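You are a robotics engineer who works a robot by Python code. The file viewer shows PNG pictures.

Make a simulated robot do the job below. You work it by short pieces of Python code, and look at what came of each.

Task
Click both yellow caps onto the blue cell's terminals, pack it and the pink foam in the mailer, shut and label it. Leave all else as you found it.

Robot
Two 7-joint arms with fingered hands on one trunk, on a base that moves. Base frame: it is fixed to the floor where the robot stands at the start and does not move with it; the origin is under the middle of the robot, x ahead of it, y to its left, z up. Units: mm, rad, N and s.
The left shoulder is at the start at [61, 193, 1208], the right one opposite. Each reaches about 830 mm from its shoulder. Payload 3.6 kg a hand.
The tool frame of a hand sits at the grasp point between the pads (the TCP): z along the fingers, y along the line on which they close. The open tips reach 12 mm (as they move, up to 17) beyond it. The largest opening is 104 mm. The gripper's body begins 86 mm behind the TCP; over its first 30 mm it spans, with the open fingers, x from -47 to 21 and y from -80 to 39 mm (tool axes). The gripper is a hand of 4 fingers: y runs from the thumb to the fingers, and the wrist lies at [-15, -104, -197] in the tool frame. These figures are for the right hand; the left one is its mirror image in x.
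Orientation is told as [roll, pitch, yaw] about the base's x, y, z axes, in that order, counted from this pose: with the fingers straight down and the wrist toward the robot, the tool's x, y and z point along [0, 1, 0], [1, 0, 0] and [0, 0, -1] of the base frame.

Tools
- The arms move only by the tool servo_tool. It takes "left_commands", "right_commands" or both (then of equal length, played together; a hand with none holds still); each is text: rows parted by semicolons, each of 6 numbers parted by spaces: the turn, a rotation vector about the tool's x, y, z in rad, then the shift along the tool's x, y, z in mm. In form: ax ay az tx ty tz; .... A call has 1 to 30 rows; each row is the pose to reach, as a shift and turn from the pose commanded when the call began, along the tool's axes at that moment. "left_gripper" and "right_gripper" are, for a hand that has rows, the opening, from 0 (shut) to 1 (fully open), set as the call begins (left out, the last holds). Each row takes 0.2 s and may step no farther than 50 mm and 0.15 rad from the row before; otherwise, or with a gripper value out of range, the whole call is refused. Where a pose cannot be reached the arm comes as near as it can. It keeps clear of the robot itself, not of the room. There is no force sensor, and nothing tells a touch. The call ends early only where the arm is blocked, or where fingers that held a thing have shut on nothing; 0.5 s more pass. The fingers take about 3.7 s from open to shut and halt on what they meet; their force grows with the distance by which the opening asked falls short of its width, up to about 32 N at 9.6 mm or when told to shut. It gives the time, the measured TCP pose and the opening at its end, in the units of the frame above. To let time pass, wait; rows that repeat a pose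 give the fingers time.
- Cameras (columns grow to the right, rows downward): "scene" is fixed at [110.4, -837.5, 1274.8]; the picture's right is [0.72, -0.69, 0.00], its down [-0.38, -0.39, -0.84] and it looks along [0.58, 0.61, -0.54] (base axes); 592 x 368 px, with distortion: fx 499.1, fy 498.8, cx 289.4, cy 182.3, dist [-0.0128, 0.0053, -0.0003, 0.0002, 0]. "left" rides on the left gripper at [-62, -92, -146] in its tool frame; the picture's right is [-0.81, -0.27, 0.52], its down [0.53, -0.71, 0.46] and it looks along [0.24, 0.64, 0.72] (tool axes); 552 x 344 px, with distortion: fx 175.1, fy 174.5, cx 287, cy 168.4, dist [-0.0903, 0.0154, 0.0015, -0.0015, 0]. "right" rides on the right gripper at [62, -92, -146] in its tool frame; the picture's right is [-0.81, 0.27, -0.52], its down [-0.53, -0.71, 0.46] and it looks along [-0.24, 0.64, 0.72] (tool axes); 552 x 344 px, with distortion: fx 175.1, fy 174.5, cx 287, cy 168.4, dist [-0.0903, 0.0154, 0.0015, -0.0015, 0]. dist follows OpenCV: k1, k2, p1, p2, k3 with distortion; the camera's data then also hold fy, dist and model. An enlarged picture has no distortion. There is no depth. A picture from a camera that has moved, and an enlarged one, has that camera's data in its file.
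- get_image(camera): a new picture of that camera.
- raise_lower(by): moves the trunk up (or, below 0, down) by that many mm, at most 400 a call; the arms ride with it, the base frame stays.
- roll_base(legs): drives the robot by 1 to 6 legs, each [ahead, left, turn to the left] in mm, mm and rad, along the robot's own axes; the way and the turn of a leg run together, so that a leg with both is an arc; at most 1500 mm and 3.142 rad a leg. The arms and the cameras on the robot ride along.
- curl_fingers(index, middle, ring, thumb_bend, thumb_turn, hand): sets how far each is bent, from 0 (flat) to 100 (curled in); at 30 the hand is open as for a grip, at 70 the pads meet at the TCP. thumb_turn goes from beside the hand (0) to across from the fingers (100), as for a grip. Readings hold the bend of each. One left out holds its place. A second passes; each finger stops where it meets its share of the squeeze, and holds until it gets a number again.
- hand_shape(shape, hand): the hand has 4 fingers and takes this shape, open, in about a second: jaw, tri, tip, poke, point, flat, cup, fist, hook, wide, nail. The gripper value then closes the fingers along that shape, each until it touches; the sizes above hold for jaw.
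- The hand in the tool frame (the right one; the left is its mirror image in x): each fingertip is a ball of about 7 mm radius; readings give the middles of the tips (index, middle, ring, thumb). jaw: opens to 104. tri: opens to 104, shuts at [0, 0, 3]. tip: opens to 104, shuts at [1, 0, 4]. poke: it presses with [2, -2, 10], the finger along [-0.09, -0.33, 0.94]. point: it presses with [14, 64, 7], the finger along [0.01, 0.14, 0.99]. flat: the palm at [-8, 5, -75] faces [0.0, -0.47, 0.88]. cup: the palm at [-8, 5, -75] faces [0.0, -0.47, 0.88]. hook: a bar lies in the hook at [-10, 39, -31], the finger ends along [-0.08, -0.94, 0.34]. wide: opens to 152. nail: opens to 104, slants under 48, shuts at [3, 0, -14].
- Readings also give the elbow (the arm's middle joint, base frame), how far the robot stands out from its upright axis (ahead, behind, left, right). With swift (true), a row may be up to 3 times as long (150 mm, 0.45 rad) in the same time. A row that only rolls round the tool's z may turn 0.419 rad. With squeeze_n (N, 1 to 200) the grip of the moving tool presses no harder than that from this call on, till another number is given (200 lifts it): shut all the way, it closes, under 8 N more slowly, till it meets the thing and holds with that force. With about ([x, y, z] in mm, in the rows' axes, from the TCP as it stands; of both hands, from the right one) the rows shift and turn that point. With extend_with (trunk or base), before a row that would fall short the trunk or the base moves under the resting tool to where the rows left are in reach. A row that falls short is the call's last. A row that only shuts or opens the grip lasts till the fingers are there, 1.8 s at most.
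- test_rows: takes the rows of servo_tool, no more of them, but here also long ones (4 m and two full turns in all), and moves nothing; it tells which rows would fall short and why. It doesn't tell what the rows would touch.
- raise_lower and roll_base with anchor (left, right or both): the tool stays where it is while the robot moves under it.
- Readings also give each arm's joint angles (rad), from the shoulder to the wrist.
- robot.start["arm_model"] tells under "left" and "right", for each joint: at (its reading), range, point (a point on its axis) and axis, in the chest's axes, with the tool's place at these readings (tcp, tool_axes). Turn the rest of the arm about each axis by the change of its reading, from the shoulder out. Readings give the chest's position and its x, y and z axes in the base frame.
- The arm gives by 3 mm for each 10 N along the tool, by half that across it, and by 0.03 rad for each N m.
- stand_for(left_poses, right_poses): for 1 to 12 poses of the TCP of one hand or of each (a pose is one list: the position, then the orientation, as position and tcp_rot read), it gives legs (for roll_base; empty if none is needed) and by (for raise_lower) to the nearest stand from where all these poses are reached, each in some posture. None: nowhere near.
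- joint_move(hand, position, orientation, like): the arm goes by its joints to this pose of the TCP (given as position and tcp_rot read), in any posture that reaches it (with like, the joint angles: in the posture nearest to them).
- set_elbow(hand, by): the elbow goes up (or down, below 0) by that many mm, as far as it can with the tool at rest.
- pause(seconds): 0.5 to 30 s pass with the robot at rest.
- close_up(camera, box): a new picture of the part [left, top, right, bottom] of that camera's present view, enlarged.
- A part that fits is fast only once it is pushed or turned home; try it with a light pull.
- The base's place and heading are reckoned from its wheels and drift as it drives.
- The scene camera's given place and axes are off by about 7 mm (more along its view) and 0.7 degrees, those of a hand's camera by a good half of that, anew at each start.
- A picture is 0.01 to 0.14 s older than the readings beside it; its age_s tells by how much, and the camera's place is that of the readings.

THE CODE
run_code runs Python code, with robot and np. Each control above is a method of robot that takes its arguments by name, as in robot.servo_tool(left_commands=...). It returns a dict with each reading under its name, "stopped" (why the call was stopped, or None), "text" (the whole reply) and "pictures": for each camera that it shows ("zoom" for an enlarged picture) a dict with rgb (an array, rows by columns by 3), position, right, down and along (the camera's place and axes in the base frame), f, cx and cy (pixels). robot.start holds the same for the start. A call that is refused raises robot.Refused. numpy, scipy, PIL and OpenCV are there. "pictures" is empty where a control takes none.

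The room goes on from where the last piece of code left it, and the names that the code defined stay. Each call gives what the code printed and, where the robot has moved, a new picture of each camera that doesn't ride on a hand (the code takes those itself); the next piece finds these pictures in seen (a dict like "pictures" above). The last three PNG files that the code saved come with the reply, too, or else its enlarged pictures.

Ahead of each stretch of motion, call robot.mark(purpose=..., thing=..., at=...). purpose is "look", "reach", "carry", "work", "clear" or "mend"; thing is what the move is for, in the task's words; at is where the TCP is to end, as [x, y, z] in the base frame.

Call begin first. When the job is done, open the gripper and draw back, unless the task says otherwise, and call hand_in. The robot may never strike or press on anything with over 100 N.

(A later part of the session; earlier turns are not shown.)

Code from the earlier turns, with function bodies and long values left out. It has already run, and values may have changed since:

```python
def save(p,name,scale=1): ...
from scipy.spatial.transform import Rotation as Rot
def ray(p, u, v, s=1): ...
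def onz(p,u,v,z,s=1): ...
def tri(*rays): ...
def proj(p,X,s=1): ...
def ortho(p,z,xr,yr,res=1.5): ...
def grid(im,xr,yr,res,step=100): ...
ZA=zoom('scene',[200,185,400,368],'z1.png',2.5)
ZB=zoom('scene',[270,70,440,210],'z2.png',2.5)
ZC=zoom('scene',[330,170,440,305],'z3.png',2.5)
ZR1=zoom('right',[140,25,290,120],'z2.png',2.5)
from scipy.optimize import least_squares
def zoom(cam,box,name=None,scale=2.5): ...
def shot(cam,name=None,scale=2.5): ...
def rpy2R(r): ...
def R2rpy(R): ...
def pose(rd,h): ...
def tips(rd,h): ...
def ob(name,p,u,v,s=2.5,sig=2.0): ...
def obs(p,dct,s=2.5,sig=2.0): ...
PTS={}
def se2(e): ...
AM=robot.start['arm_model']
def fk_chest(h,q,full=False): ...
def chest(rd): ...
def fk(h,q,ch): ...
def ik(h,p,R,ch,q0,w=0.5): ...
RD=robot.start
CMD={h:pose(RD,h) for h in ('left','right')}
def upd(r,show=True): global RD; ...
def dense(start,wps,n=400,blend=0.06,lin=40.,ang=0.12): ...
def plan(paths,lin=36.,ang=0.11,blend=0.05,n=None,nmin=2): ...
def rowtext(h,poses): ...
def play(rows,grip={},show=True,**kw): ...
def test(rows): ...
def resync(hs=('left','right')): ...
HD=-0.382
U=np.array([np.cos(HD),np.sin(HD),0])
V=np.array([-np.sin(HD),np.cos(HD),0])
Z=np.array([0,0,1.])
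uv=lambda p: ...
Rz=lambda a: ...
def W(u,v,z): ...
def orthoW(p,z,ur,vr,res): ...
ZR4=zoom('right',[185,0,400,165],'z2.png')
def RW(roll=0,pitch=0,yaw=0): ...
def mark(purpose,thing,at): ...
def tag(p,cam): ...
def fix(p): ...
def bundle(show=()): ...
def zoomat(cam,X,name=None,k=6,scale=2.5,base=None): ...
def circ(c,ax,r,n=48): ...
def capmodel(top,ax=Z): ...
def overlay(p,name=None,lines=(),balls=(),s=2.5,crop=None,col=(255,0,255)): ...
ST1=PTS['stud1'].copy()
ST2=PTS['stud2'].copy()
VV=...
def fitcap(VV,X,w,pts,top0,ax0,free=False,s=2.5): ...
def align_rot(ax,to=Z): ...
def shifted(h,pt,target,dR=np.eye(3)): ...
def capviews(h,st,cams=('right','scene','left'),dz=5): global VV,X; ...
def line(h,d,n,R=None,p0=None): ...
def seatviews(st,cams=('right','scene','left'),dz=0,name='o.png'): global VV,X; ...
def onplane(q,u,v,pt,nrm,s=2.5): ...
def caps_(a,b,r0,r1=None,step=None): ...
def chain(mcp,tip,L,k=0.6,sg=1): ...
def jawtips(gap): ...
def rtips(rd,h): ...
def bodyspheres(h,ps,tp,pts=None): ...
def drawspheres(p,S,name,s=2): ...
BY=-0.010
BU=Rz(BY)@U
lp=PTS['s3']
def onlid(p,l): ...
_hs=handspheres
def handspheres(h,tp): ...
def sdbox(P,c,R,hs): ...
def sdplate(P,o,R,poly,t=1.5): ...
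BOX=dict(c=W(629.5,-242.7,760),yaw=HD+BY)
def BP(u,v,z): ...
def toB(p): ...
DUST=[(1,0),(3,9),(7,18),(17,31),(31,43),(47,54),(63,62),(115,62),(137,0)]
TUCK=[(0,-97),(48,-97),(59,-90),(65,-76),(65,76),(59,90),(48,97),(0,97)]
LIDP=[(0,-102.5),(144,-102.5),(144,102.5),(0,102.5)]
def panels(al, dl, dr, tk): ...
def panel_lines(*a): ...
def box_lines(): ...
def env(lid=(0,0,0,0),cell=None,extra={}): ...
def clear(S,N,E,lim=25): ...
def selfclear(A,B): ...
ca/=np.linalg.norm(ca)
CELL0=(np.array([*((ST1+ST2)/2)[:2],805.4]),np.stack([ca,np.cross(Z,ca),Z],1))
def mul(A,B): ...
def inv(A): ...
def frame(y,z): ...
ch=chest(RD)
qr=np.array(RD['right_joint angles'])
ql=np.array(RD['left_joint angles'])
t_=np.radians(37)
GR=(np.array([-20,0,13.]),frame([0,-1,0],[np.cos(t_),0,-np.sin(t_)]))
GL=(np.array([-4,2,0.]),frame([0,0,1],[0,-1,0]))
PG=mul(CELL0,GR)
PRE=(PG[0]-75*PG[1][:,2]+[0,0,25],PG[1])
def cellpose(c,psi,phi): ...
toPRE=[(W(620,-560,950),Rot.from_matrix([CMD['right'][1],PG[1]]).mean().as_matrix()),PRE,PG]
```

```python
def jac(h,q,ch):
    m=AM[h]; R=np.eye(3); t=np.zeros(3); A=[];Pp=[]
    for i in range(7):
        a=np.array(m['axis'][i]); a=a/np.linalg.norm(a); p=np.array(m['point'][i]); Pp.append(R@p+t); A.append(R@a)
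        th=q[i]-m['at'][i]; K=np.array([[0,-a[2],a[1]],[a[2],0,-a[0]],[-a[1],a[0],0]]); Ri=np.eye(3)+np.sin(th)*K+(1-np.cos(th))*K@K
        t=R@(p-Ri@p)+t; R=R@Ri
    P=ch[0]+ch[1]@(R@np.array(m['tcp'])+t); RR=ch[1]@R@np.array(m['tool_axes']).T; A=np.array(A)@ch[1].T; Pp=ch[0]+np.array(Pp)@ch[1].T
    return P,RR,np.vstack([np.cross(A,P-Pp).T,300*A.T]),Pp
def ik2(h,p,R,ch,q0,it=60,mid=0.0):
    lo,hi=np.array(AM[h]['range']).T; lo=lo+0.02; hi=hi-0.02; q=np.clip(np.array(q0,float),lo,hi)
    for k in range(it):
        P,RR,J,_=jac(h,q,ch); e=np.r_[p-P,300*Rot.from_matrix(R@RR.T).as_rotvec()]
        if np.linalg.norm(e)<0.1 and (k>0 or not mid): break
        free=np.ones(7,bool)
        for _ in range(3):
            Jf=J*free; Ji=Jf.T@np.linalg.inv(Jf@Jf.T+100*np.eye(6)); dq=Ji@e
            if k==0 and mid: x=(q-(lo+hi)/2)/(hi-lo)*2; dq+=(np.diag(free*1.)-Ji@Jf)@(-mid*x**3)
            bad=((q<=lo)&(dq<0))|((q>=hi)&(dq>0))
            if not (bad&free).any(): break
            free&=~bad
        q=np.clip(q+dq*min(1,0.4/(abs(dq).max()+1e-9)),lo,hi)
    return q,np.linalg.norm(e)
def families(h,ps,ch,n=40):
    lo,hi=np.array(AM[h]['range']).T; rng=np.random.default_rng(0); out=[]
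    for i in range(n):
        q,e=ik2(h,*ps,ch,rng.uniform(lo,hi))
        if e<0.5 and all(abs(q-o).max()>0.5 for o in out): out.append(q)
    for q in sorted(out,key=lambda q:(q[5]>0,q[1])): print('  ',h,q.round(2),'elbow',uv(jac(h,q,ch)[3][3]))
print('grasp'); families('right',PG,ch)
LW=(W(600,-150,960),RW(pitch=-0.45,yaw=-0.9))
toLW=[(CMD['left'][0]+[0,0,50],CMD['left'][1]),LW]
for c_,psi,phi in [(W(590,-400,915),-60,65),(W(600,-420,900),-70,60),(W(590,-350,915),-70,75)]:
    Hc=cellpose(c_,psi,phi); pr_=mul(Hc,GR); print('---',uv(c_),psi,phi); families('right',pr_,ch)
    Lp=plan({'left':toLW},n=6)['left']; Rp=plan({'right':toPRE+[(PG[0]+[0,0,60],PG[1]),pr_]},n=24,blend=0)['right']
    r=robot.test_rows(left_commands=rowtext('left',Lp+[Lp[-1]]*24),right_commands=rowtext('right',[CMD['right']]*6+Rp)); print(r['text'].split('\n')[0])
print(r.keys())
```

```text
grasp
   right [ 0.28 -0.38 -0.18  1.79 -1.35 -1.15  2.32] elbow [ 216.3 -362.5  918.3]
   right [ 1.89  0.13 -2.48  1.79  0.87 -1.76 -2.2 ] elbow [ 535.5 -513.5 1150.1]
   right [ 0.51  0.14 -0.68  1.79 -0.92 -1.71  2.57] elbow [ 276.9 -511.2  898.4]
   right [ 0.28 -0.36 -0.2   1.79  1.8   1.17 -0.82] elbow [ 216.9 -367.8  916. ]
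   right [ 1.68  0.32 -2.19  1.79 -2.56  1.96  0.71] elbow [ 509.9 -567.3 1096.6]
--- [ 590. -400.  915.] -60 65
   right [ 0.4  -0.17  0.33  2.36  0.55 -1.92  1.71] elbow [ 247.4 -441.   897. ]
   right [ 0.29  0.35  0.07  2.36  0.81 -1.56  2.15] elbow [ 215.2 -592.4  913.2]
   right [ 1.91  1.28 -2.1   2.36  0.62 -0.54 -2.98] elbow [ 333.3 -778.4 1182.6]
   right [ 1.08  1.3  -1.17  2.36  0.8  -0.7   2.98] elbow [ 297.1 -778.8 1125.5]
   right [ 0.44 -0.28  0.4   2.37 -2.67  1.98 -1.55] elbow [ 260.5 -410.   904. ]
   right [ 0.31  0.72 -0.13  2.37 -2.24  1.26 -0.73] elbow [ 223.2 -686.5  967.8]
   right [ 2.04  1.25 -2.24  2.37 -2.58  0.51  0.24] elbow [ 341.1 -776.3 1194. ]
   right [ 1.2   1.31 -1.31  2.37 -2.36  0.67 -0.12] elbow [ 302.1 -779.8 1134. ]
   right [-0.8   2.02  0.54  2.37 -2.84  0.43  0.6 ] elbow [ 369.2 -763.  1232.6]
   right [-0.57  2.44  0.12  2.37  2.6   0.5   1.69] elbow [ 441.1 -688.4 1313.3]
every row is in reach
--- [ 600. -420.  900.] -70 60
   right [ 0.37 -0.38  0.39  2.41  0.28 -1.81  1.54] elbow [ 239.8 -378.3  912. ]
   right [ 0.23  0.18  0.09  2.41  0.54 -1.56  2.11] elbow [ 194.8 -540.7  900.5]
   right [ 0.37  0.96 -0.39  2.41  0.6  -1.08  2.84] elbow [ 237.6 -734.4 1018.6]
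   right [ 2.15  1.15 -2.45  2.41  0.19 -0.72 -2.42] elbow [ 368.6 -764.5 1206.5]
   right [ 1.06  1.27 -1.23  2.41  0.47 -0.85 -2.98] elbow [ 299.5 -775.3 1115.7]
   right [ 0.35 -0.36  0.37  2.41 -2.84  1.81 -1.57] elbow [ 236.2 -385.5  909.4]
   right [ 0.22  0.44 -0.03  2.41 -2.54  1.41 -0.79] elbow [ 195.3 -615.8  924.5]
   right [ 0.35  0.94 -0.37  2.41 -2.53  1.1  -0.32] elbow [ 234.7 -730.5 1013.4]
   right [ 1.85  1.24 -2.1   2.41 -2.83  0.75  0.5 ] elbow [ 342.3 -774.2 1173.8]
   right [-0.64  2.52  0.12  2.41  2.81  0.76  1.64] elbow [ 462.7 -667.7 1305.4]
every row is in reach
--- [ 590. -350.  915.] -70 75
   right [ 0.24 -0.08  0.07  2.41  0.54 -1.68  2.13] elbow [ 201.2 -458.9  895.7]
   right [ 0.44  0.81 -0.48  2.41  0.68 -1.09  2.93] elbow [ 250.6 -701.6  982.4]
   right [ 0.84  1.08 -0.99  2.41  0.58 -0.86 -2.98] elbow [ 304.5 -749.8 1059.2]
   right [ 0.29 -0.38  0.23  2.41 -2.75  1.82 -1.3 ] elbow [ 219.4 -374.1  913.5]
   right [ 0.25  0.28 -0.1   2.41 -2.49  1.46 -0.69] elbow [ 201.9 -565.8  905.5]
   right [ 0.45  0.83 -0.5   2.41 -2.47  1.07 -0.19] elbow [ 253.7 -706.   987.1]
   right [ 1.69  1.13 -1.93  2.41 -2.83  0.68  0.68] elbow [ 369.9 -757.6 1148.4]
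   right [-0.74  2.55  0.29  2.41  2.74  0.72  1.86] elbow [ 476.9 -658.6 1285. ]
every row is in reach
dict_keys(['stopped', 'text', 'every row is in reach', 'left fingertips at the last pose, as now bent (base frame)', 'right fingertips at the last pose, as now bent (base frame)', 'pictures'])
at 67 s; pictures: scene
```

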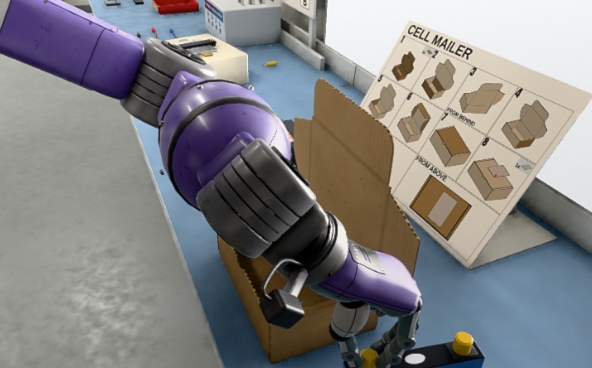

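```python
def simulate(rows,tp,E,lim=20,held=None,verbose=True,skip=()):
    ch=chest(RD); q={h:np.array(RD[h+'_joint angles']) for h in ('left','right')}; N=len(next(iter(rows.values()))); best={}; sc=(999,); worst=0
    for i in range(N):
        B={}; Ei=E(i) if callable(E) else E
        for h in ('left','right'):
            ps=rows[h][i] if h in rows else CMD[h]
            q[h],e=ik2(h,*ps,ch,q[h],mid=0.1 if h in rows else 0); worst=max(worst,e)
            t_=tp.get(h,rtips(RD,h)); t_=t_(i) if callable(t_) else t_
            B[h]=bodyspheres(h,ps,t_,jac(h,q[h],ch)[3])
            if h in rows:
                S,Nn=B[h]
                if held and held[0]==h: S=np.vstack([S,np.c_[ps[0]+held[1][:,:3]@ps[1].T,held[1][:,3]]]); Nn=np.r_[Nn,['HELD']*len(held[1])]
                for d,n in clear(S,Nn,Ei,lim):
                    k=h[0]+':'+n
                    if k not in best or d<best[k][0]: best[k]=(d,i)
        s_=selfclear(B['left'],B['right'])
        if s_[0]<sc[0]: sc=s_+(i,)
    print('rows',N,'ik',round(worst,1),'self',sc,{h:q[h].round(2) for h in rows}); print(sorted([(v[0],k,v[1]) for k,v in best.items() if not any(s in k for s in skip)])[:22])
LW=(W(600,-170,950),RW(pitch=-0.43,yaw=-0.9))
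Lp=plan({'left':[(CMD['left'][0]+[0,0,55],CMD['left'][1]),LW]},n=14,blend=0.04)['left']
PRE=(PG[0]-60*PG[1][:,2]+[0,0,62],PG[1])
Rp=plan({'right':[(W(640,-555,945),Rot.from_matrix([CMD['right'][1],PG[1]]).mean([0.35,0.65]).as_matrix()),PRE,PG]},ang=0.12,blend=0.03)['right']
rows={'left':Lp+[Lp[-1]]*(len(Rp)+6-14),'right':[CMD['right']]*6+Rp}
tri_open=np.array([[8.5,19,4],[-8.5,19,4],[-25,-7,-57],[0,-20,3]])
simulate(rows,{'left':tri_open,'right':jawtips(60)},env(cell=CELL0)); r=test(rows)
def steps(rows):
    for h,ps in rows.items():
        P=[CMD[h]]+ps; print(h,'max step',max(np.linalg.norm(a[0]-b[0]) for a,b in zip(P,P[1:])).round(1),round(max(Rot.from_matrix(a[1].T@b[1]).magnitude() for a,b in zip(P,P[1:])),3))
steps(rows)
```

```text
rows 34 ik 0.1 self (97.8, 'camera', 'camera', 0) {'left': array([ 1.39,  1.35, -1.38,  2.3 ,  0.91, -0.29,  0.33]), 'right': array([ 0.31, -0.24, -0.3 ,  1.79, -1.25, -1.3 ,  2.36])}
[(2.0, 'l:cap0/thumbD', 0), (4.6, 'l:cap0/indexD', 0), (4.8, 'l:cap0/middleD', 0), (5.8, 'r:cell/thumbB', 33), (10.6, 'r:cell/thumbM', 33), (10.7, 'r:cap0/thumbB', 33), (11.3, 'r:cell/palm', 33), (12.4, 'r:cell/middleP', 33), (12.6, 'r:cap0/indexP', 33), (12.6, 'r:cap0/palm', 33), (13.8, 'r:cell/indexP', 33), (14.8, 'r:cap0/thumbM', 33), (15.3, 'l:cell/thumbD', 0), (16.0, 'r:cell/thumbP', 31), (16.7, 'r:cell/indexD', 33), (16.7, 'r:cell/middleD', 33), (17.0, 'r:cell/thumbD', 31), (17.2, 'l:cell/indexD', 0), (17.2, 'r:cell/ringD', 33), (17.5, 'l:cell/middleD', 0), (18.2, 'l:cap0/indexM', 0), (19.8, 'r:cell/indexM', 31)]
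every row is in reach
left fingertips at the last pose, as now bent (base frame): [[489.0, -393.0, 951.0], [505.0, -390.0, 951.0], [509.0, -345.0, 1008.0], [490.0, -370.0, 941.0]]
right fingertips at the last pose, as now bent (base frame): [[423.0, -697.0, 824.0], [414.0, -691.0, 809.0], [380.0, -638.0, 833.0], [439.0, -661.0, 817.0]]
left max step 31.3 0.087
right max step 24.4 0.116
at 67 s; pictures: scene
```

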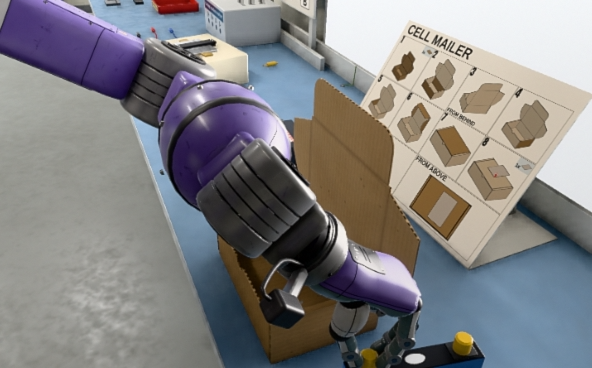

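```python
mark('clear','second yellow cap',LW[0])
play({'left':[CMD['left']]},grip={'left':0.24},show=False)
mark('reach','blue cell',PG[0])
upd(robot.hand_shape(shape='jaw',hand='right'),False)
play(rows,grip={'right':0.58})
a=zoomat('left',CELL0[0],'z1.png',k=2,scale=2); b=zoomat('right',CELL0[0],'z2.png',k=2,scale=2)
def cell_lines(ps):
    c,R=ps; L=[]
    for y in (-13.25,13.25): L.append(c+np.array([[-74,y,-45.5],[74,y,-45.5],[74,y,45.5],[-74,y,45.5],[-74,y,-45.5]])@R.T)
    for x in (-74,74):
        for z in (-45.5,45.5): L.append(c+np.array([[x,-13.25,z],[x,13.25,z]])@R.T)
    for x in (-52,52): L+=capmodel(c+R@[x,0,65.5],R[:,2])[:1]
    return L
overlay(a,'z1.png',cell_lines(CELL0),tips(RD,'right'),s=2);overlay(b,'z2.png',cell_lines(CELL0),tips(RD,'right'),s=2);
```

```text
left [ 493.8 -382.2  949.8] [-0.003 -0.432 -1.278] gap 23.3 err [ 0.4 -0.8 -0.2] [-0.003  0.002  0.003] q [ 1.6   1.35 -1.61  2.29  0.8  -0.26  0.46]
right [ 426.6 -676.9  817.4] [ 0.929 -0.002 -2.144] gap 61.4 err [ 0.5 -0.5 -1. ] [-0.004 -0.002  0.004] q [ 0.41  0.   -0.51  1.78 -1.06 -1.55  2.48]
t 77.4 chest [92.7, -350.7, 1216.8]
at 77 s; pictures: scene, z1.png, z2.png
```

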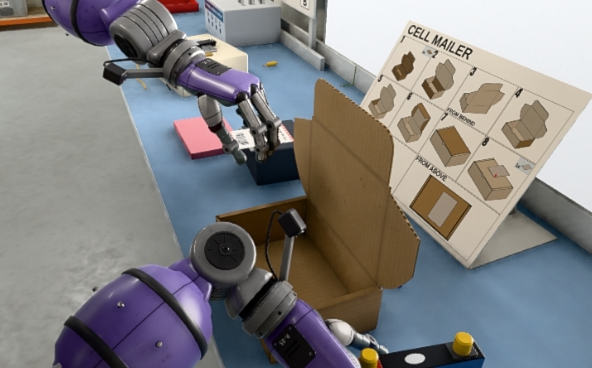

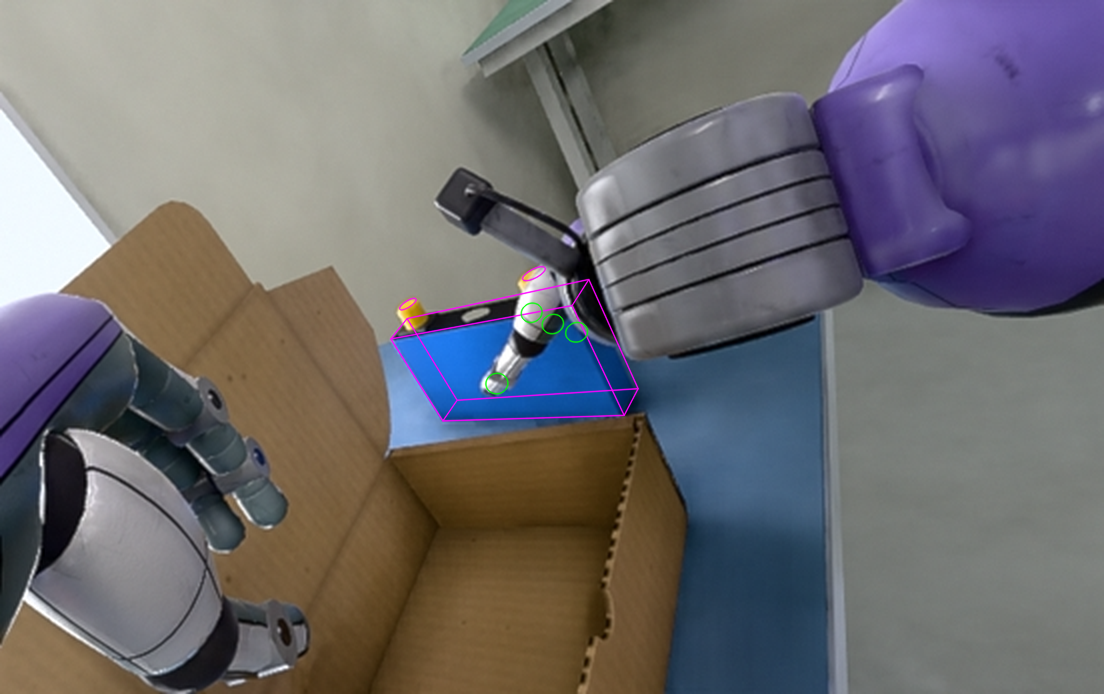

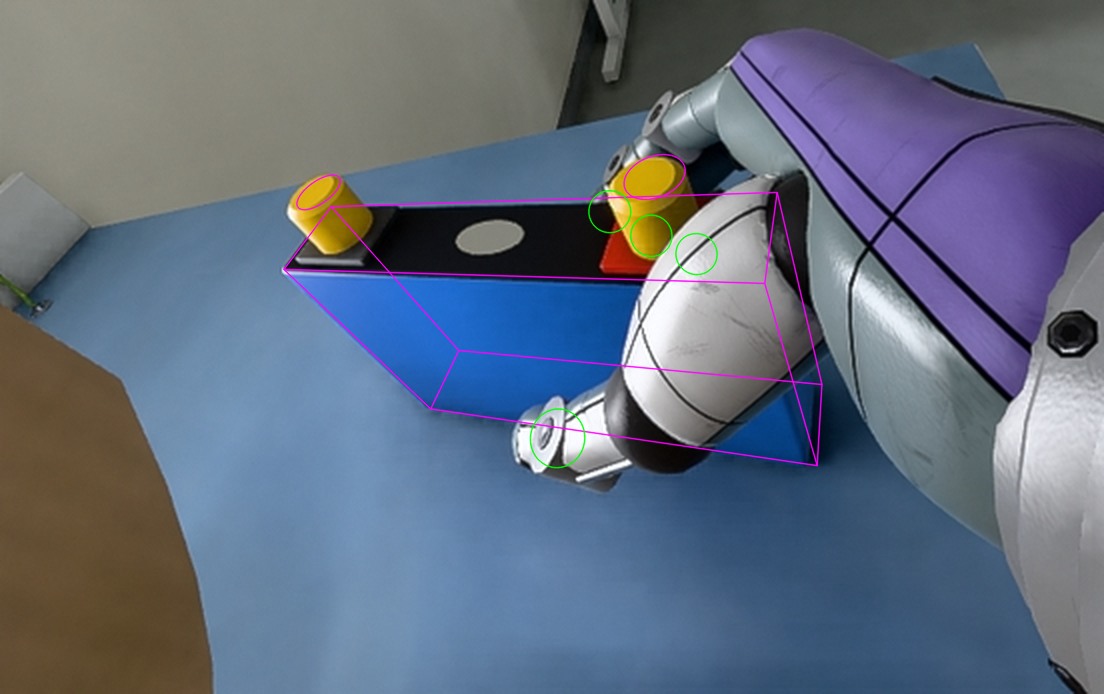

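```python
play({'right':[CMD['right']]*2},grip={'right':0},squeeze_n=200)
print(RD['right_fingertips'])
Hc=cellpose(W(590,-400,915),-62,65); HR_=mul(Hc,GR)
mark('carry','blue cell',HR_[0])
play({'right':[(PG[0]+[0,0,z],PG[1]) for z in (3,9,18)]})
print(RD['right_fingertips'])
def cellviews(h,G,cams=('left','right'),k=2):
    global VV
    cp=mul(pose(RD,h),inv(G)); VV=[zoomat(cm,cp[0],k=k) for cm in cams]
    for i,p in enumerate(VV): overlay(p,'z%d.png'%i,cell_lines(cp),s=2)
    return cp
cp=cellviews('right',GR)
```

```text
left [ 493.8 -382.3  949.8] [-0.003 -0.432 -1.278] gap 23.3 err [ 0.4 -0.9 -0.2] [-0.003  0.002  0.003] q [ 1.6   1.35 -1.61  2.29  0.8  -0.26  0.46]
right [ 426.7 -677.3  817.6] [ 0.926 -0.006 -2.144] gap 17.2 err [ 0.6 -0.9 -0.8] [-0.006  0.002  0.004] q [ 0.41  0.   -0.51  1.78 -1.07 -1.55  2.47]
t 79.7 chest [92.6, -350.8, 1216.8]
[[0.2, 17.2, 3.5], [-11.0, 16.7, 4.2], [-27.4, 16.6, 0.5], [-0.4, -18.7, 2.1]]
left [ 494.2 -382.3  949.7] [-0.003 -0.432 -1.278] gap 23.3 err [ 0.8 -0.9 -0.3] [-0.003  0.002  0.003] q [ 1.6   1.35 -1.61  2.29  0.8  -0.26  0.46]
right [ 425.7 -676.6  837.7] [ 0.92  -0.002 -2.143] gap 15.8 err [-0.4 -0.2  1.3] [0.001 0.005 0.005] q [ 0.44  0.04 -0.56  1.84 -1.02 -1.63  2.44]
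t 80.8 chest [93.1, -350.9, 1216.8]
[[8.8, 14.0, 4.2], [-9.9, 16.4, 3.6], [-27.4, 16.6, 0.5], [-2.7, -20.4, 2.4]]
at 81 s; pictures: scene, z0.png, z1.png
```

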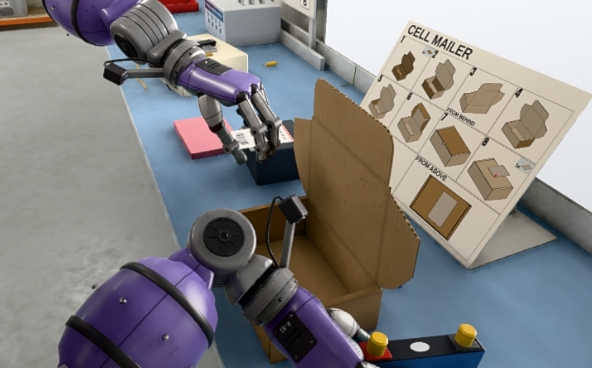

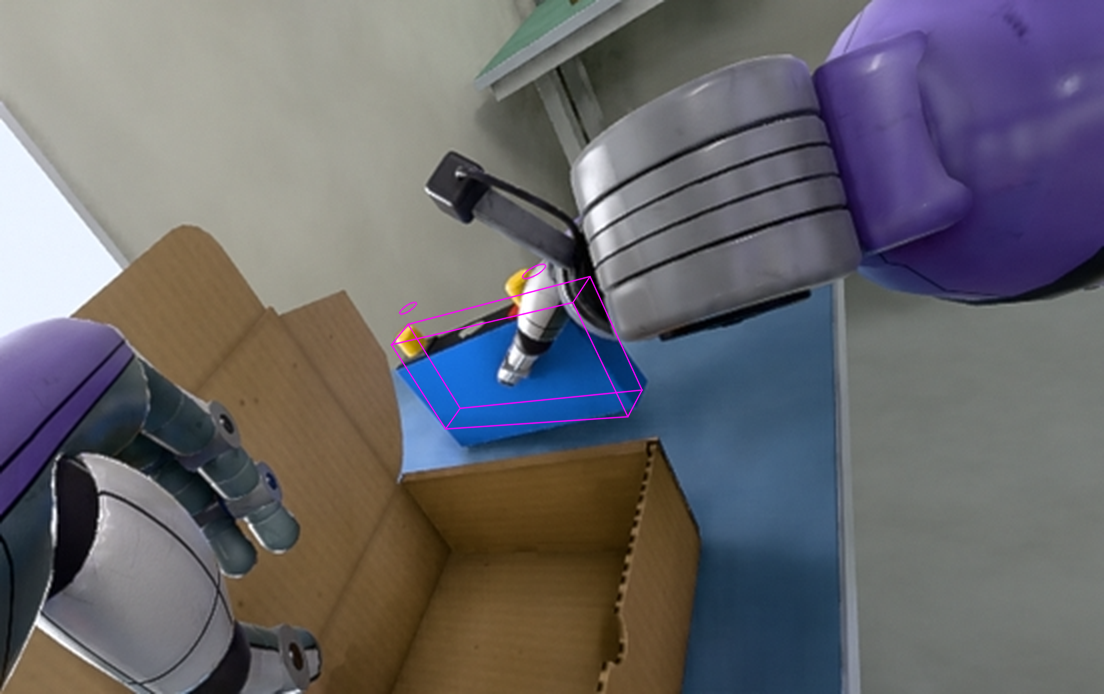

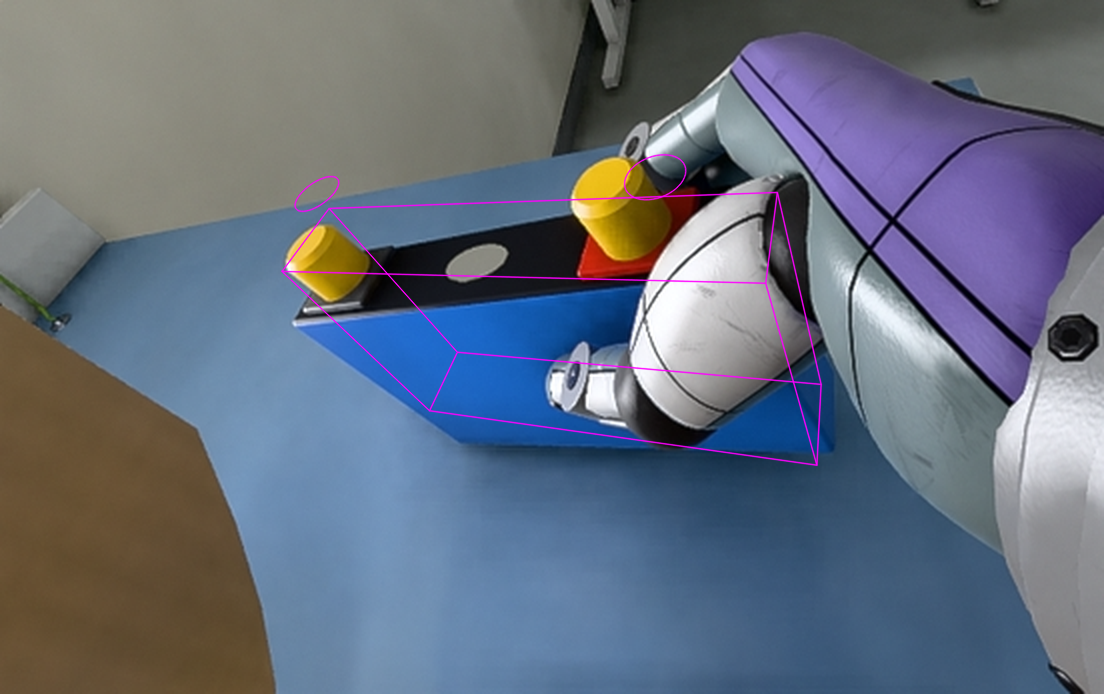

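```python
CF=dict(capN=(-52,0,65.7),capF=(52,0,65.7),vent=(0,0,45.6),BLt=(73.5,12.8,44.5),BLb=(73.5,12.8,-45),FLb=(-73.5,12.8,-45),FLt=(-73.5,12.8,44.5),BRt=(73.5,-12.8,44.5),FRt=(-73.5,-12.8,44.5),FRb=(-73.5,-12.8,-45),BRb=(73.5,-12.8,-45))
def fitpose(ps0,items,F=CF):
    def mk(x): return ps0[0]+x[:3],Rot.from_rotvec(x[3:]).as_matrix()@ps0[1]
    def res(x):
        c,R=mk(x); out=[]
        for p,s,d in items:
            q=fix(p)
            for n,(u,v) in d.items():
                o,dd=ray(q,u,v,s); out+=list(np.cross(c+R@np.array(F[n],float)-o,dd))
        return np.array(out)
    sol=least_squares(res,np.zeros(6),x_scale=[1,1,1,.01,.01,.01]); print('rms mm',np.sqrt((sol.fun**2).sum()/(len(sol.fun)/3)).round(2),'shift(own axes)',(ps0[1].T@sol.x[:3]).round(1),'turn deg',np.degrees(ps0[1].T@sol.x[3:]).round(1))
    return mk(sol.x)
sc=zoom('scene',[350,290,500,368],'z2.png',2)
cp2=fitpose(cp,[(VV[1],2,dict(capN=(602,181),capF=(307,244),vent=(477,263),BLt=(294,322),BLb=(460,442))),(VV[0],2,dict(capF=(406,333),vent=(471,329),BLt=(397,370),BLb=(466,447)))])
corn=np.array([[x,y,z] for x in (-74,74) for y in (-13.25,13.25) for z in (-45.5,45.5)])
print([uv(cp2[0]+cp2[1]@c_) for c_ in corn]); print('tips in cell frame',(tips(RD,'right')-cp2[0])@cp2[1])
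overlay(sc,'z2.png',cell_lines(cp2),s=2);
```

```text
rms mm 1.82 shift(own axes) [ 0.   2.6 -6.5] turn deg [-1.4  9.6  2.2]
[array([ 585.3, -472.2,  786.4]), array([ 601.2, -472.5,  876. ]), array([ 589.3, -446. ,  785.8]), array([ 605.2, -446.3,  875.4]), array([ 729.4, -494.6,  760.8]), array([ 745.2, -494.9,  850.4]), array([ 733.3, -468.4,  760.2]), array([ 749.2, -468.7,  849.8])]
tips in cell frame [[-15.811 -16.595  21.304]
 [-25.009 -18.218   4.916]
 [-35.796 -17.643  -9.198]
 [-21.454  18.274  12.869]]
at 81 s; pictures: z2.png
```

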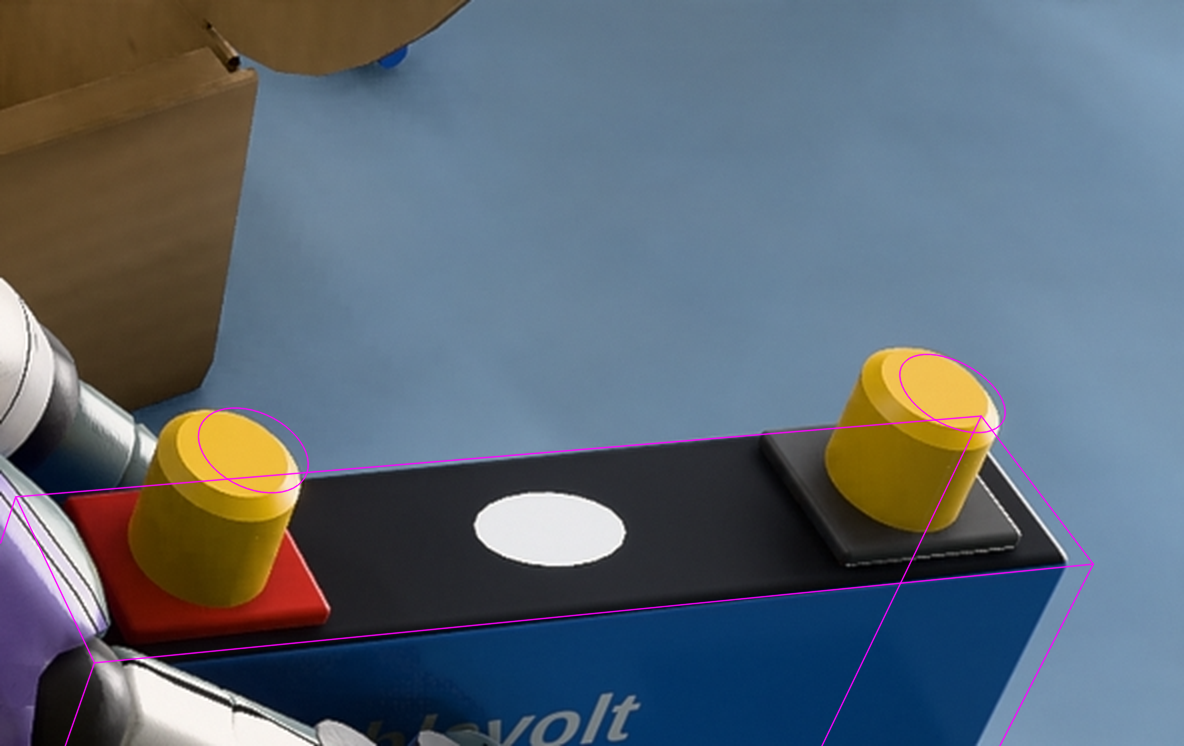

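```python
play({'right':line('right',[0,0,26],4)})
print(RD['right_fingertips'])
G2_=mul(inv(cp2),(np.array([425.7,-676.6,837.7]),pose(RD,'right')[1]))
cp=cellviews('right',G2_)
```

```text
left [ 494.1 -382.4  949.7] [-0.003 -0.432 -1.278] gap 23.3 err [ 0.7 -1.  -0.3] [-0.003  0.002  0.003] q [ 1.6   1.35 -1.61  2.29  0.8  -0.26  0.46]
right [ 425.5 -677.5  863.4] [ 0.921 -0.002 -2.145] gap 15.4 err [-0.6 -1.1  1. ] [0.001 0.004 0.003] q [ 0.46  0.03 -0.55  1.92 -1.03 -1.67  2.36]
t 82.0 chest [93.0, -350.9, 1216.8]
[[1.5, 15.8, 3.8], [-11.1, 16.6, 3.1], [-27.7, 14.7, 0.3], [-3.3, -19.3, 3.5]]
at 82 s; pictures: scene, z0.png, z1.png
```

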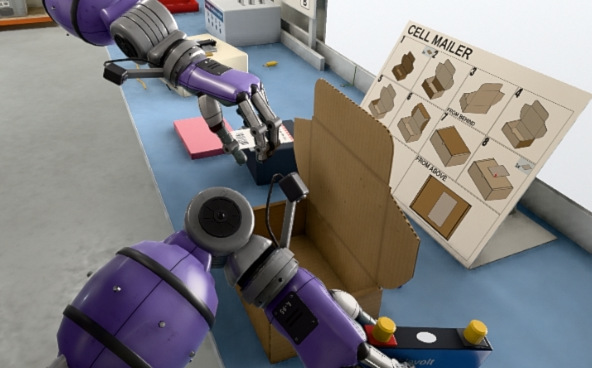

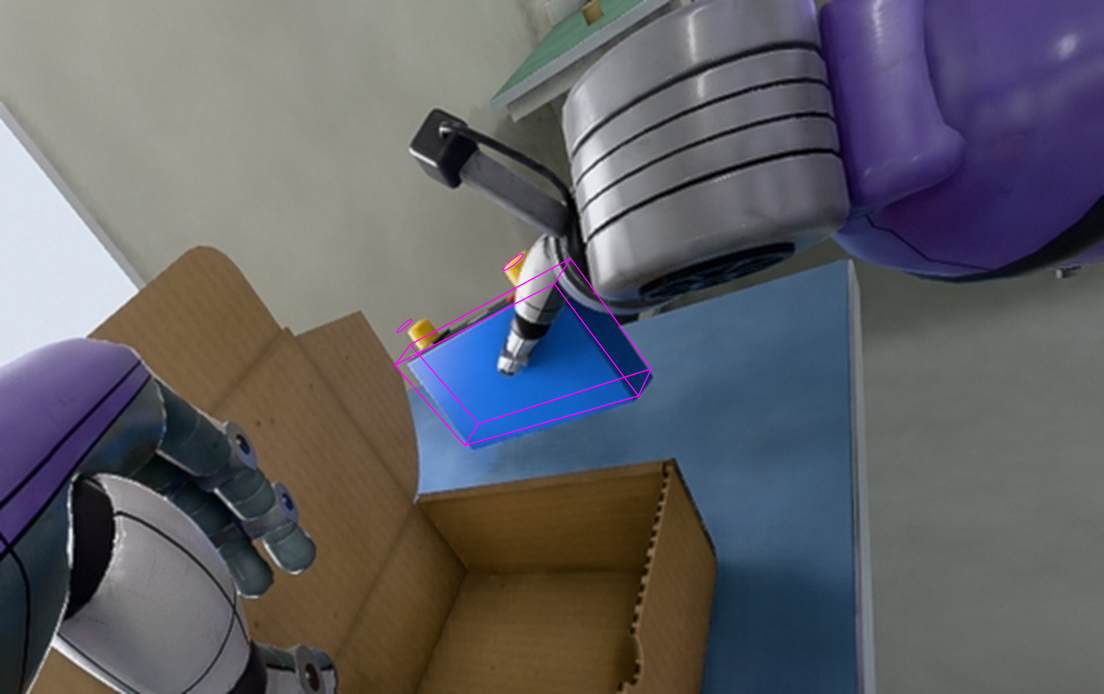

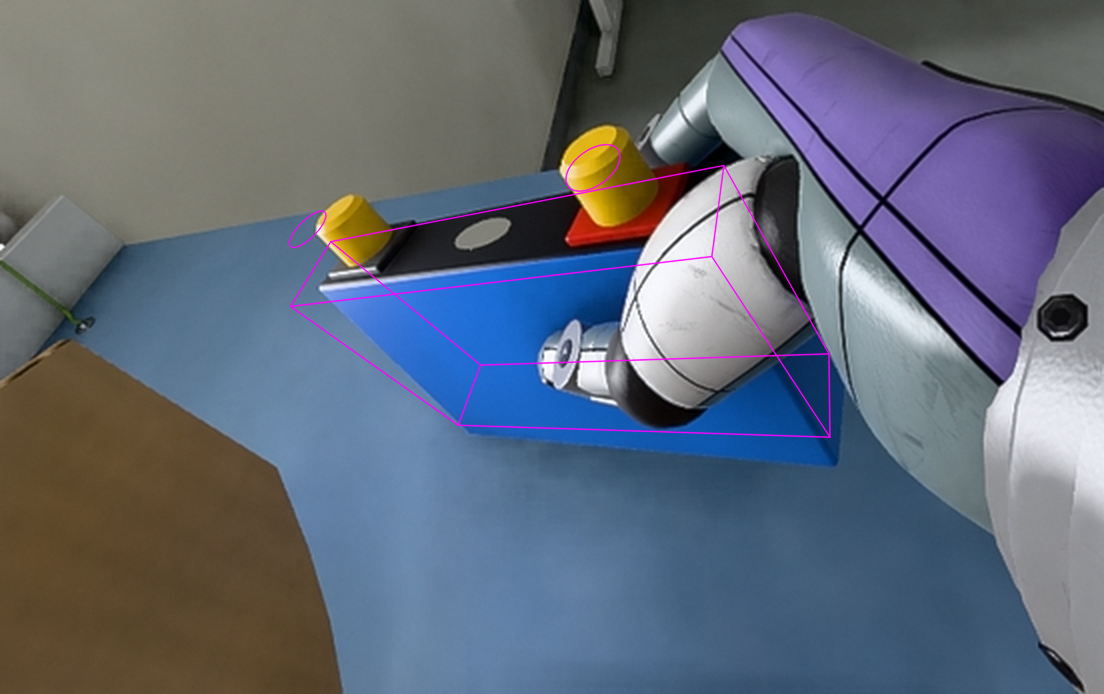

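```python
cp3=fitpose(cp,[(VV[1],2,dict(capN=(590,147),capF=(337,212),vent=(483,233),BLt=(321,288),BLb=(468,432),FLb=(837,465))),(VV[0],2,dict(capF=(417,325),BLt=(407,363),BLb=(472,448),FLb=(637,400)))])
print([uv(cp3[0]+cp3[1]@c_) for c_ in corn]); print('tips in cell frame',(tips(RD,'right')-cp3[0])@cp3[1])
G3=mul(inv(cp3),pose(RD,'right')); print(G3)
sc=zoom('scene',[350,290,500,368]); overlay(sc,'z2.png',cell_lines(cp3),s=2);
```

```text
rms mm 1.13 shift(own axes) [-1.5 -0.8 -3.3] turn deg [ 7.6  3.3 -3.3]
[array([ 582.5, -463.1,  812.6]), array([ 601. , -476.2,  900.7]), array([ 588.6, -437.4,  815.1]), array([ 607.2, -450.5,  903.2]), array([ 723.3, -493.3,  778.4]), array([ 741.8, -506.4,  866.5]), array([ 729.4, -467.6,  780.9]), array([ 748. , -480.7,  869. ])]
tips in cell frame [[-18.179 -15.831  19.466]
 [-23.904 -17.904   8.384]
 [-33.217 -17.65   -5.766]
 [-21.039  18.586  11.563]]
(array([-22.55 ,  -0.177,  17.991]), array([[ 0.405,  0.018,  0.914],
       [ 0.103, -0.994, -0.026],
       [ 0.909,  0.104, -0.404]]))
at 82 s; pictures: z2.png
```

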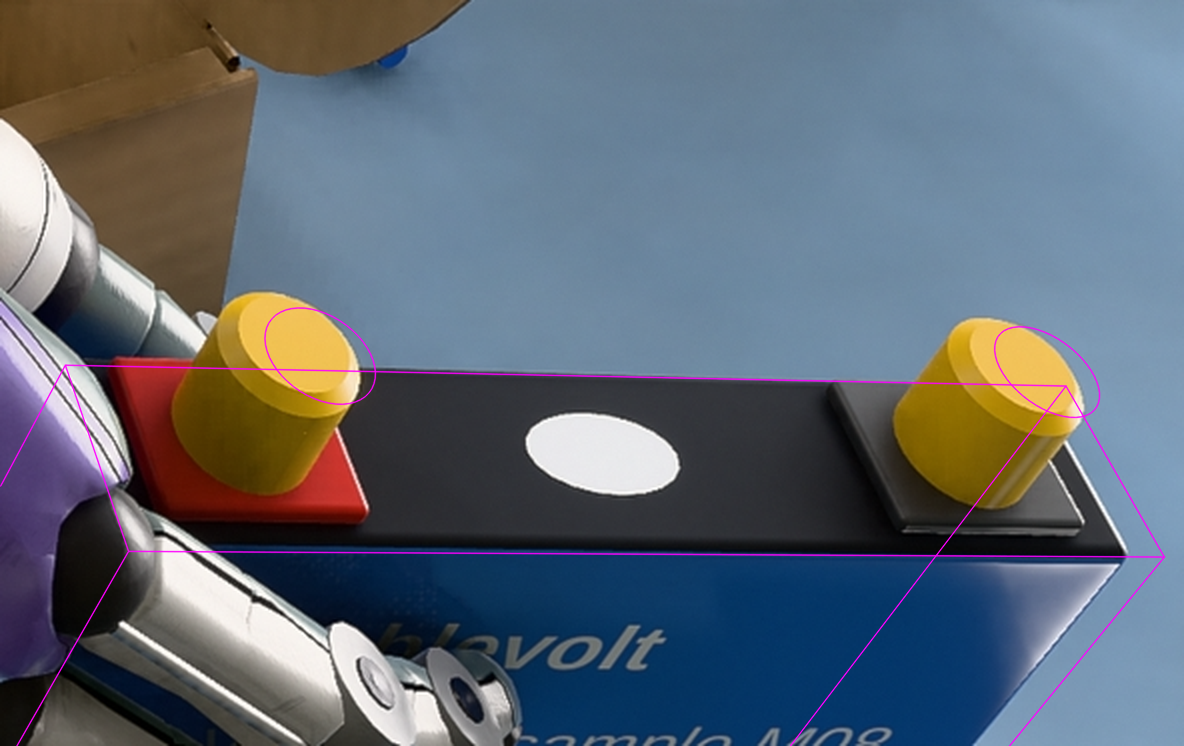

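```python
def cellspheres(G):
    P=[[x,0,z,14] for x in np.linspace(-64,64,9) for z in np.linspace(-35,35,6)]+[[x,y,z,1] for x,y,z in corn]+[[x,0,57,11] for x in (-52,52)]
    P=np.array(P,float); I=inv(G); return np.c_[I[0]+P[:,:3]@I[1].T,P[:,3]]
Hc=cellpose(W(585,-405,915),-55,68); HR_=mul(Hc,G3); HL_=mul(Hc,GL)
midR=Rot.from_matrix([CMD['right'][1],HR_[1]]).mean([0.6,0.4]).as_matrix()
Rp=plan({'right':[(W(590,-465,905),midR),HR_]},ang=0.11,blend=0.08)['right']; n=len(Rp)
PL=(HL_[0]-75*HL_[1][:,2],HL_[1])
Lp=plan({'left':[PL]},n=10)['left']
rows={'right':Rp+[Rp[-1]]*3,'left':[CMD['left']]*(n-7)+Lp}
simulate(rows,{'left':jawtips(118)},env(),lim=45,held=('right',cellspheres(G3))); r=test(rows); steps(rows)
print(selfclear(bodyspheres('right',G3,rtips(RD,'right')),bodyspheres('left',GL,jawtips(91))))
```

```text
rows 18 ik 7.2 self (54.5, 'indexD', 'thumbP', 16) {'right': array([ 0.14,  0.23,  0.14,  2.42,  0.72, -1.4 ,  2.05]), 'left': array([ 1.44,  0.6 , -1.32,  2.35,  0.48, -1.04,  0.81])}
[(18.5, 'r:table/HELD', 0), (21.9, 'r:dustR/HELD', 9), (23.0, 'r:wallR/HELD', 9), (35.3, 'l:lid/ringD', 0), (35.3, 'l:tuck/ringD', 0), (42.1, 'l:tuck/ringM', 0), (43.5, 'l:lid/ringM', 0)]
every row is in reach
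left fingertips at the last pose, as now bent (base frame): [[378.0, -587.0, 990.0], [395.0, -584.0, 991.0], [400.0, -534.0, 1036.0], [377.0, -549.0, 976.0]]
right fingertips at the last pose, as now bent (base frame): [[379.0, -621.0, 908.0], [372.0, -612.0, 903.0], [359.0, -602.0, 898.0], [372.0, -603.0, 937.0]]
right max step 15.3 0.107
left max step 27.5 0.009
(16.5, 'thumbD', 'indexM')
at 82 s; pictures: scene
```

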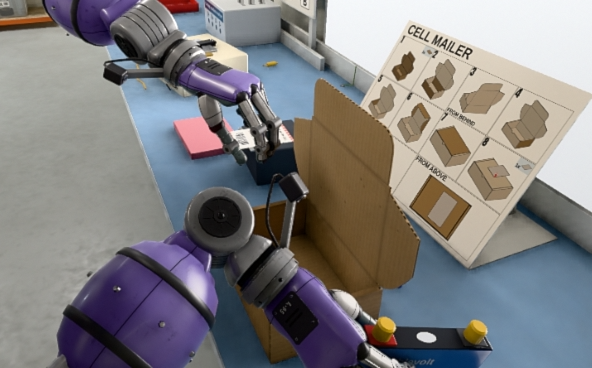

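```python
mark('carry','blue cell, turned flat for the left hand',HR_[0])
upd(robot.hand_shape(shape='wide',hand='left'),False); print(RD['left_fingertips'],RD['left_bend'])
play(rows,grip={'left':0.78})
print(RD['right_fingertips'],RD['left_fingertips'],RD['left_bend'])
cp=cellviews('right',G3,cams=('left','right','scene'))
```

```text
[[-6.3, 81.6, -13.9], [10.8, 79.5, -10.5], [29.5, 77.4, -13.2], [2.4, -81.7, -13.1]] [15.0, 18.0, 17.0, 0.0, 100.0]
left [ 380.3 -567.4  987.1] [-0.001 -0.385 -1.343] gap 117.7 err [-1.1 -0.7  0.7] [-0.001  0.001 -0.001] q [ 1.56  0.61 -1.45  2.34  0.46 -0.99  0.93]
right [ 374.3 -615.3  921.7] [ 1.185  1.076 -1.306] gap 15.1 err [0.6 0.  0.1] [-0.006  0.    -0.   ] q [ 0.14  0.33  0.1   2.42  0.73 -1.33  2.13]
t 87.0 chest [92.5, -349.4, 1216.7]
[[9.3, 18.2, 4.8], [-10.8, 17.7, 4.1], [-28.1, 16.6, 0.0], [1.0, -17.9, 3.1]] [[-5.8, 65.6, -1.2], [11.1, 66.5, 0.5], [27.0, 66.8, -4.0], [-0.3, -67.1, -2.3]] [27.0, 26.0, 26.0, 8.0, 97.0]
at 87 s; pictures: scene, z0.png, z1.png, z2.png
```

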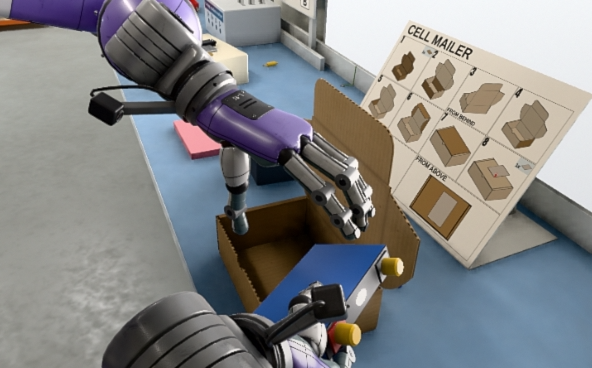

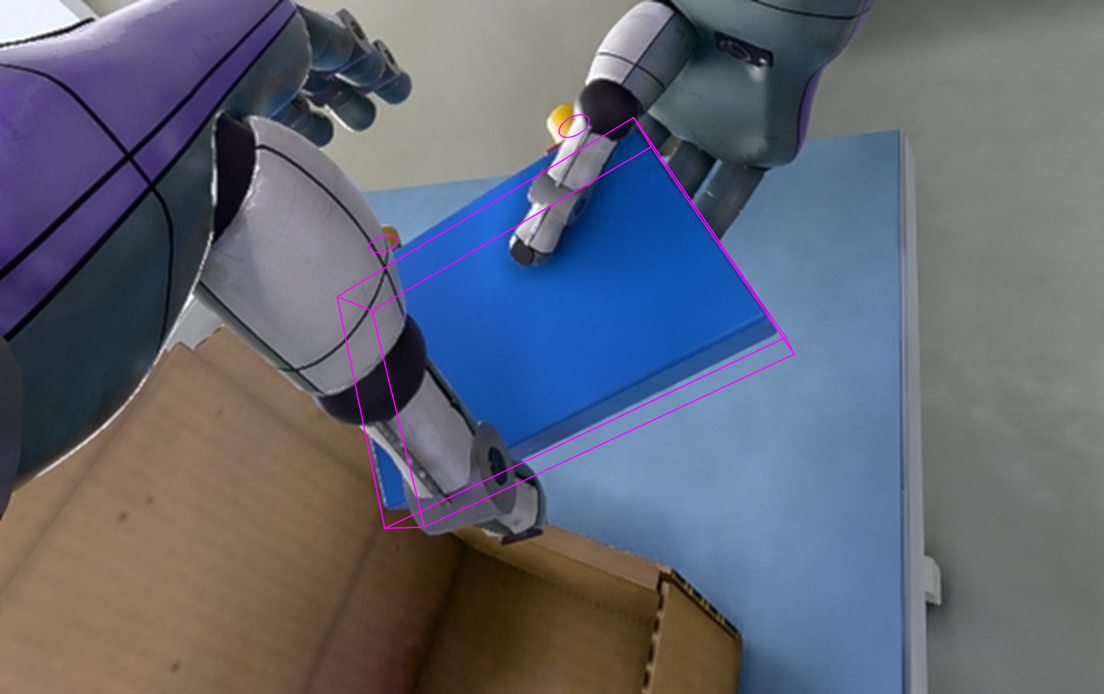

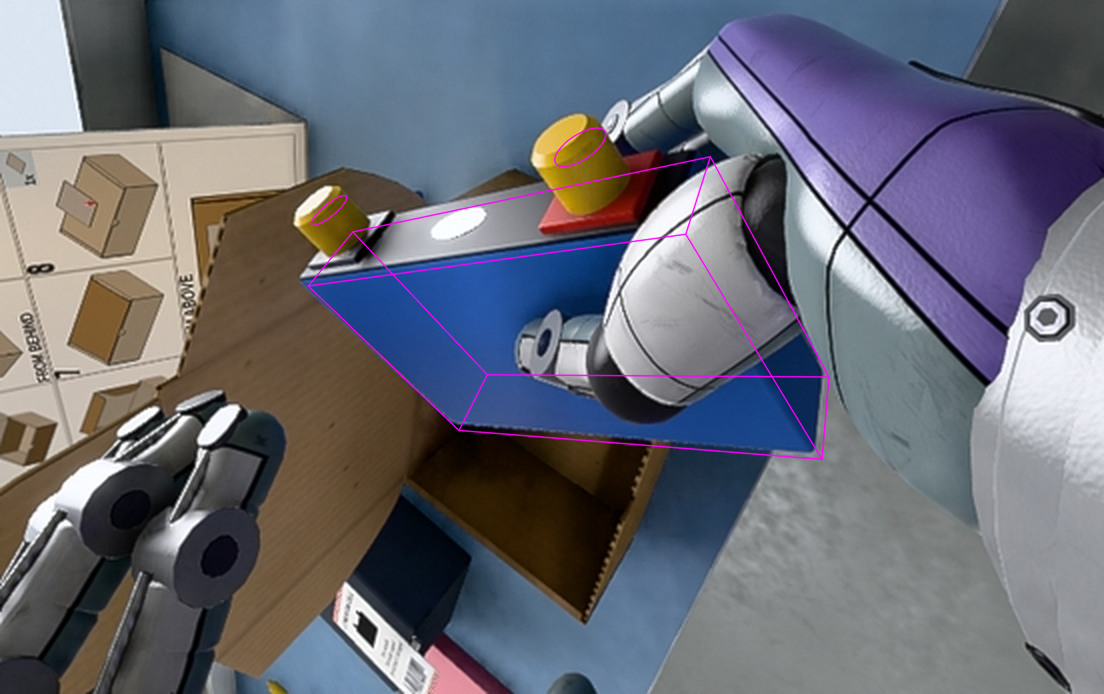

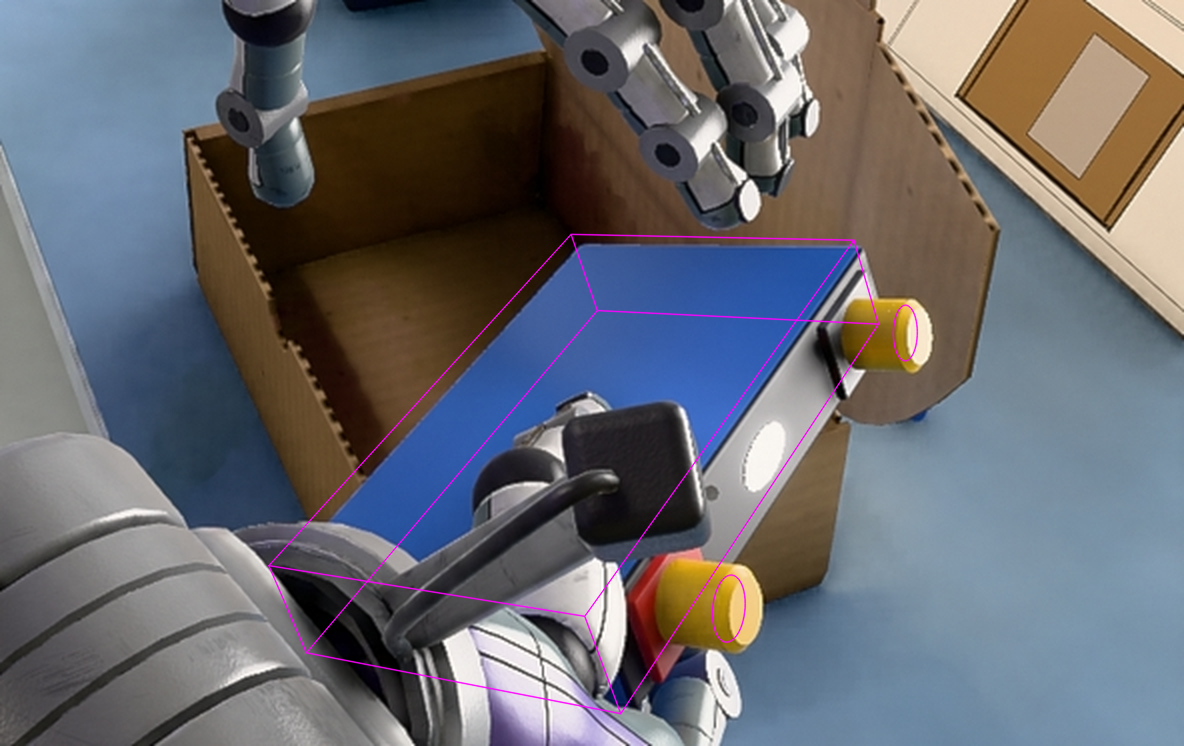

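```python
cp4=fitpose(cp,[(VV[1],2,dict(capN=(558,133),capF=(313,201),vent=(459,223),BLt=(302,278),BLb=(457,427),FLb=(817,452))),(VV[0],2,dict(BLb=(384,507),FLb=(767,317),FRb=(778,334))),(VV[2],2,dict(capN=(745,607),capF=(919,336),vent=(765,456),BLb=(581,244),BLt=(860,248)))])
print('tips in cell frame',(tips(RD,'right')-cp4[0])@cp4[1])
GL=(np.array([-4,1.5,0.]),frame([0,0,1],[0,-1,0]))
HL_=mul(cp4,GL)
rows=plan({'left':[(HL_[0]-35*HL_[1][:,2],HL_[1]),HL_]},lin=16)
simulate(rows,{},env(cell=cp4),lim=30); r=test(rows)
if r['every row is in reach'] is not False and 'every row is in reach' in r['text']:
    mark('reach','blue cell',HL_[0]); play(rows)
    VV=[zoomat(cm,cp4[0],k=2) for cm in ('left','right')]
    for i,p in enumerate(VV): overlay(p,'z%d.png'%i,cell_lines(cp4),tips(RD,'left'),s=2)
```

```text
rms mm 1.4 shift(own axes) [-0.6  0.9  5. ] turn deg [-0.1  0.6 -0.8]
tips in cell frame [[-13.434 -18.576  21.25 ]
 [-21.994 -20.224   3.118]
 [-32.596 -20.936 -11.178]
 [-19.406  16.445  10.625]]
rows 6 ik 0.1 self (22.5, 'indexP', 'thumbP', 5) {'left': array([ 1.39,  0.53, -1.47,  2.14,  0.3 , -0.86,  0.88])}
[(4.6, 'l:cell/indexM', 5), (5.1, 'l:cell/indexD', 5), (7.1, 'l:cell/thumbD', 5), (7.8, 'l:cell/thumbP', 5), (12.3, 'l:cap1/ringD', 5), (12.5, 'l:cell/ringD', 5), (12.8, 'l:cell/middleM', 5), (12.9, 'l:cell/middleD', 5), (13.1, 'l:cell/ringM', 5), (15.2, 'l:cap1/ringM', 5), (18.7, 'l:cell/indexP', 5), (24.8, 'l:cap0/indexM', 5), (25.0, 'l:cap0/indexD', 5), (26.0, 'l:cell/middleP', 5), (28.3, 'l:cap1/middleD', 5), (28.3, 'l:cell/thumbM', 5), (28.8, 'l:cap1/middleM', 5), (28.9, 'l:cell/ringP', 5)]
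every row is in reach
left fingertips at the last pose, as now bent (base frame): [[397.0, -659.0, 946.0], [414.0, -656.0, 945.0], [429.0, -651.0, 948.0], [374.0, -538.0, 896.0]]
left [ 389.8 -598.9  919.8] [-0.02  -0.391 -1.33 ] gap 117.7 err [ 0.9 -0.3  0.6] [ 0.001 -0.001 -0.   ] q [ 1.43  0.53 -1.5   2.13  0.3  -0.84  0.92]
right [ 374.3 -615.2  921.6] [ 1.185  1.076 -1.306] gap 15.4 err [0.6 0.1 0. ] [-0.006  0.    -0.   ] q [ 0.13  0.33  0.1   2.42  0.73 -1.33  2.13]
t 88.7 chest [92.4, -349.2, 1217.0]
at 89 s; pictures: scene, z0.png, z1.png
```

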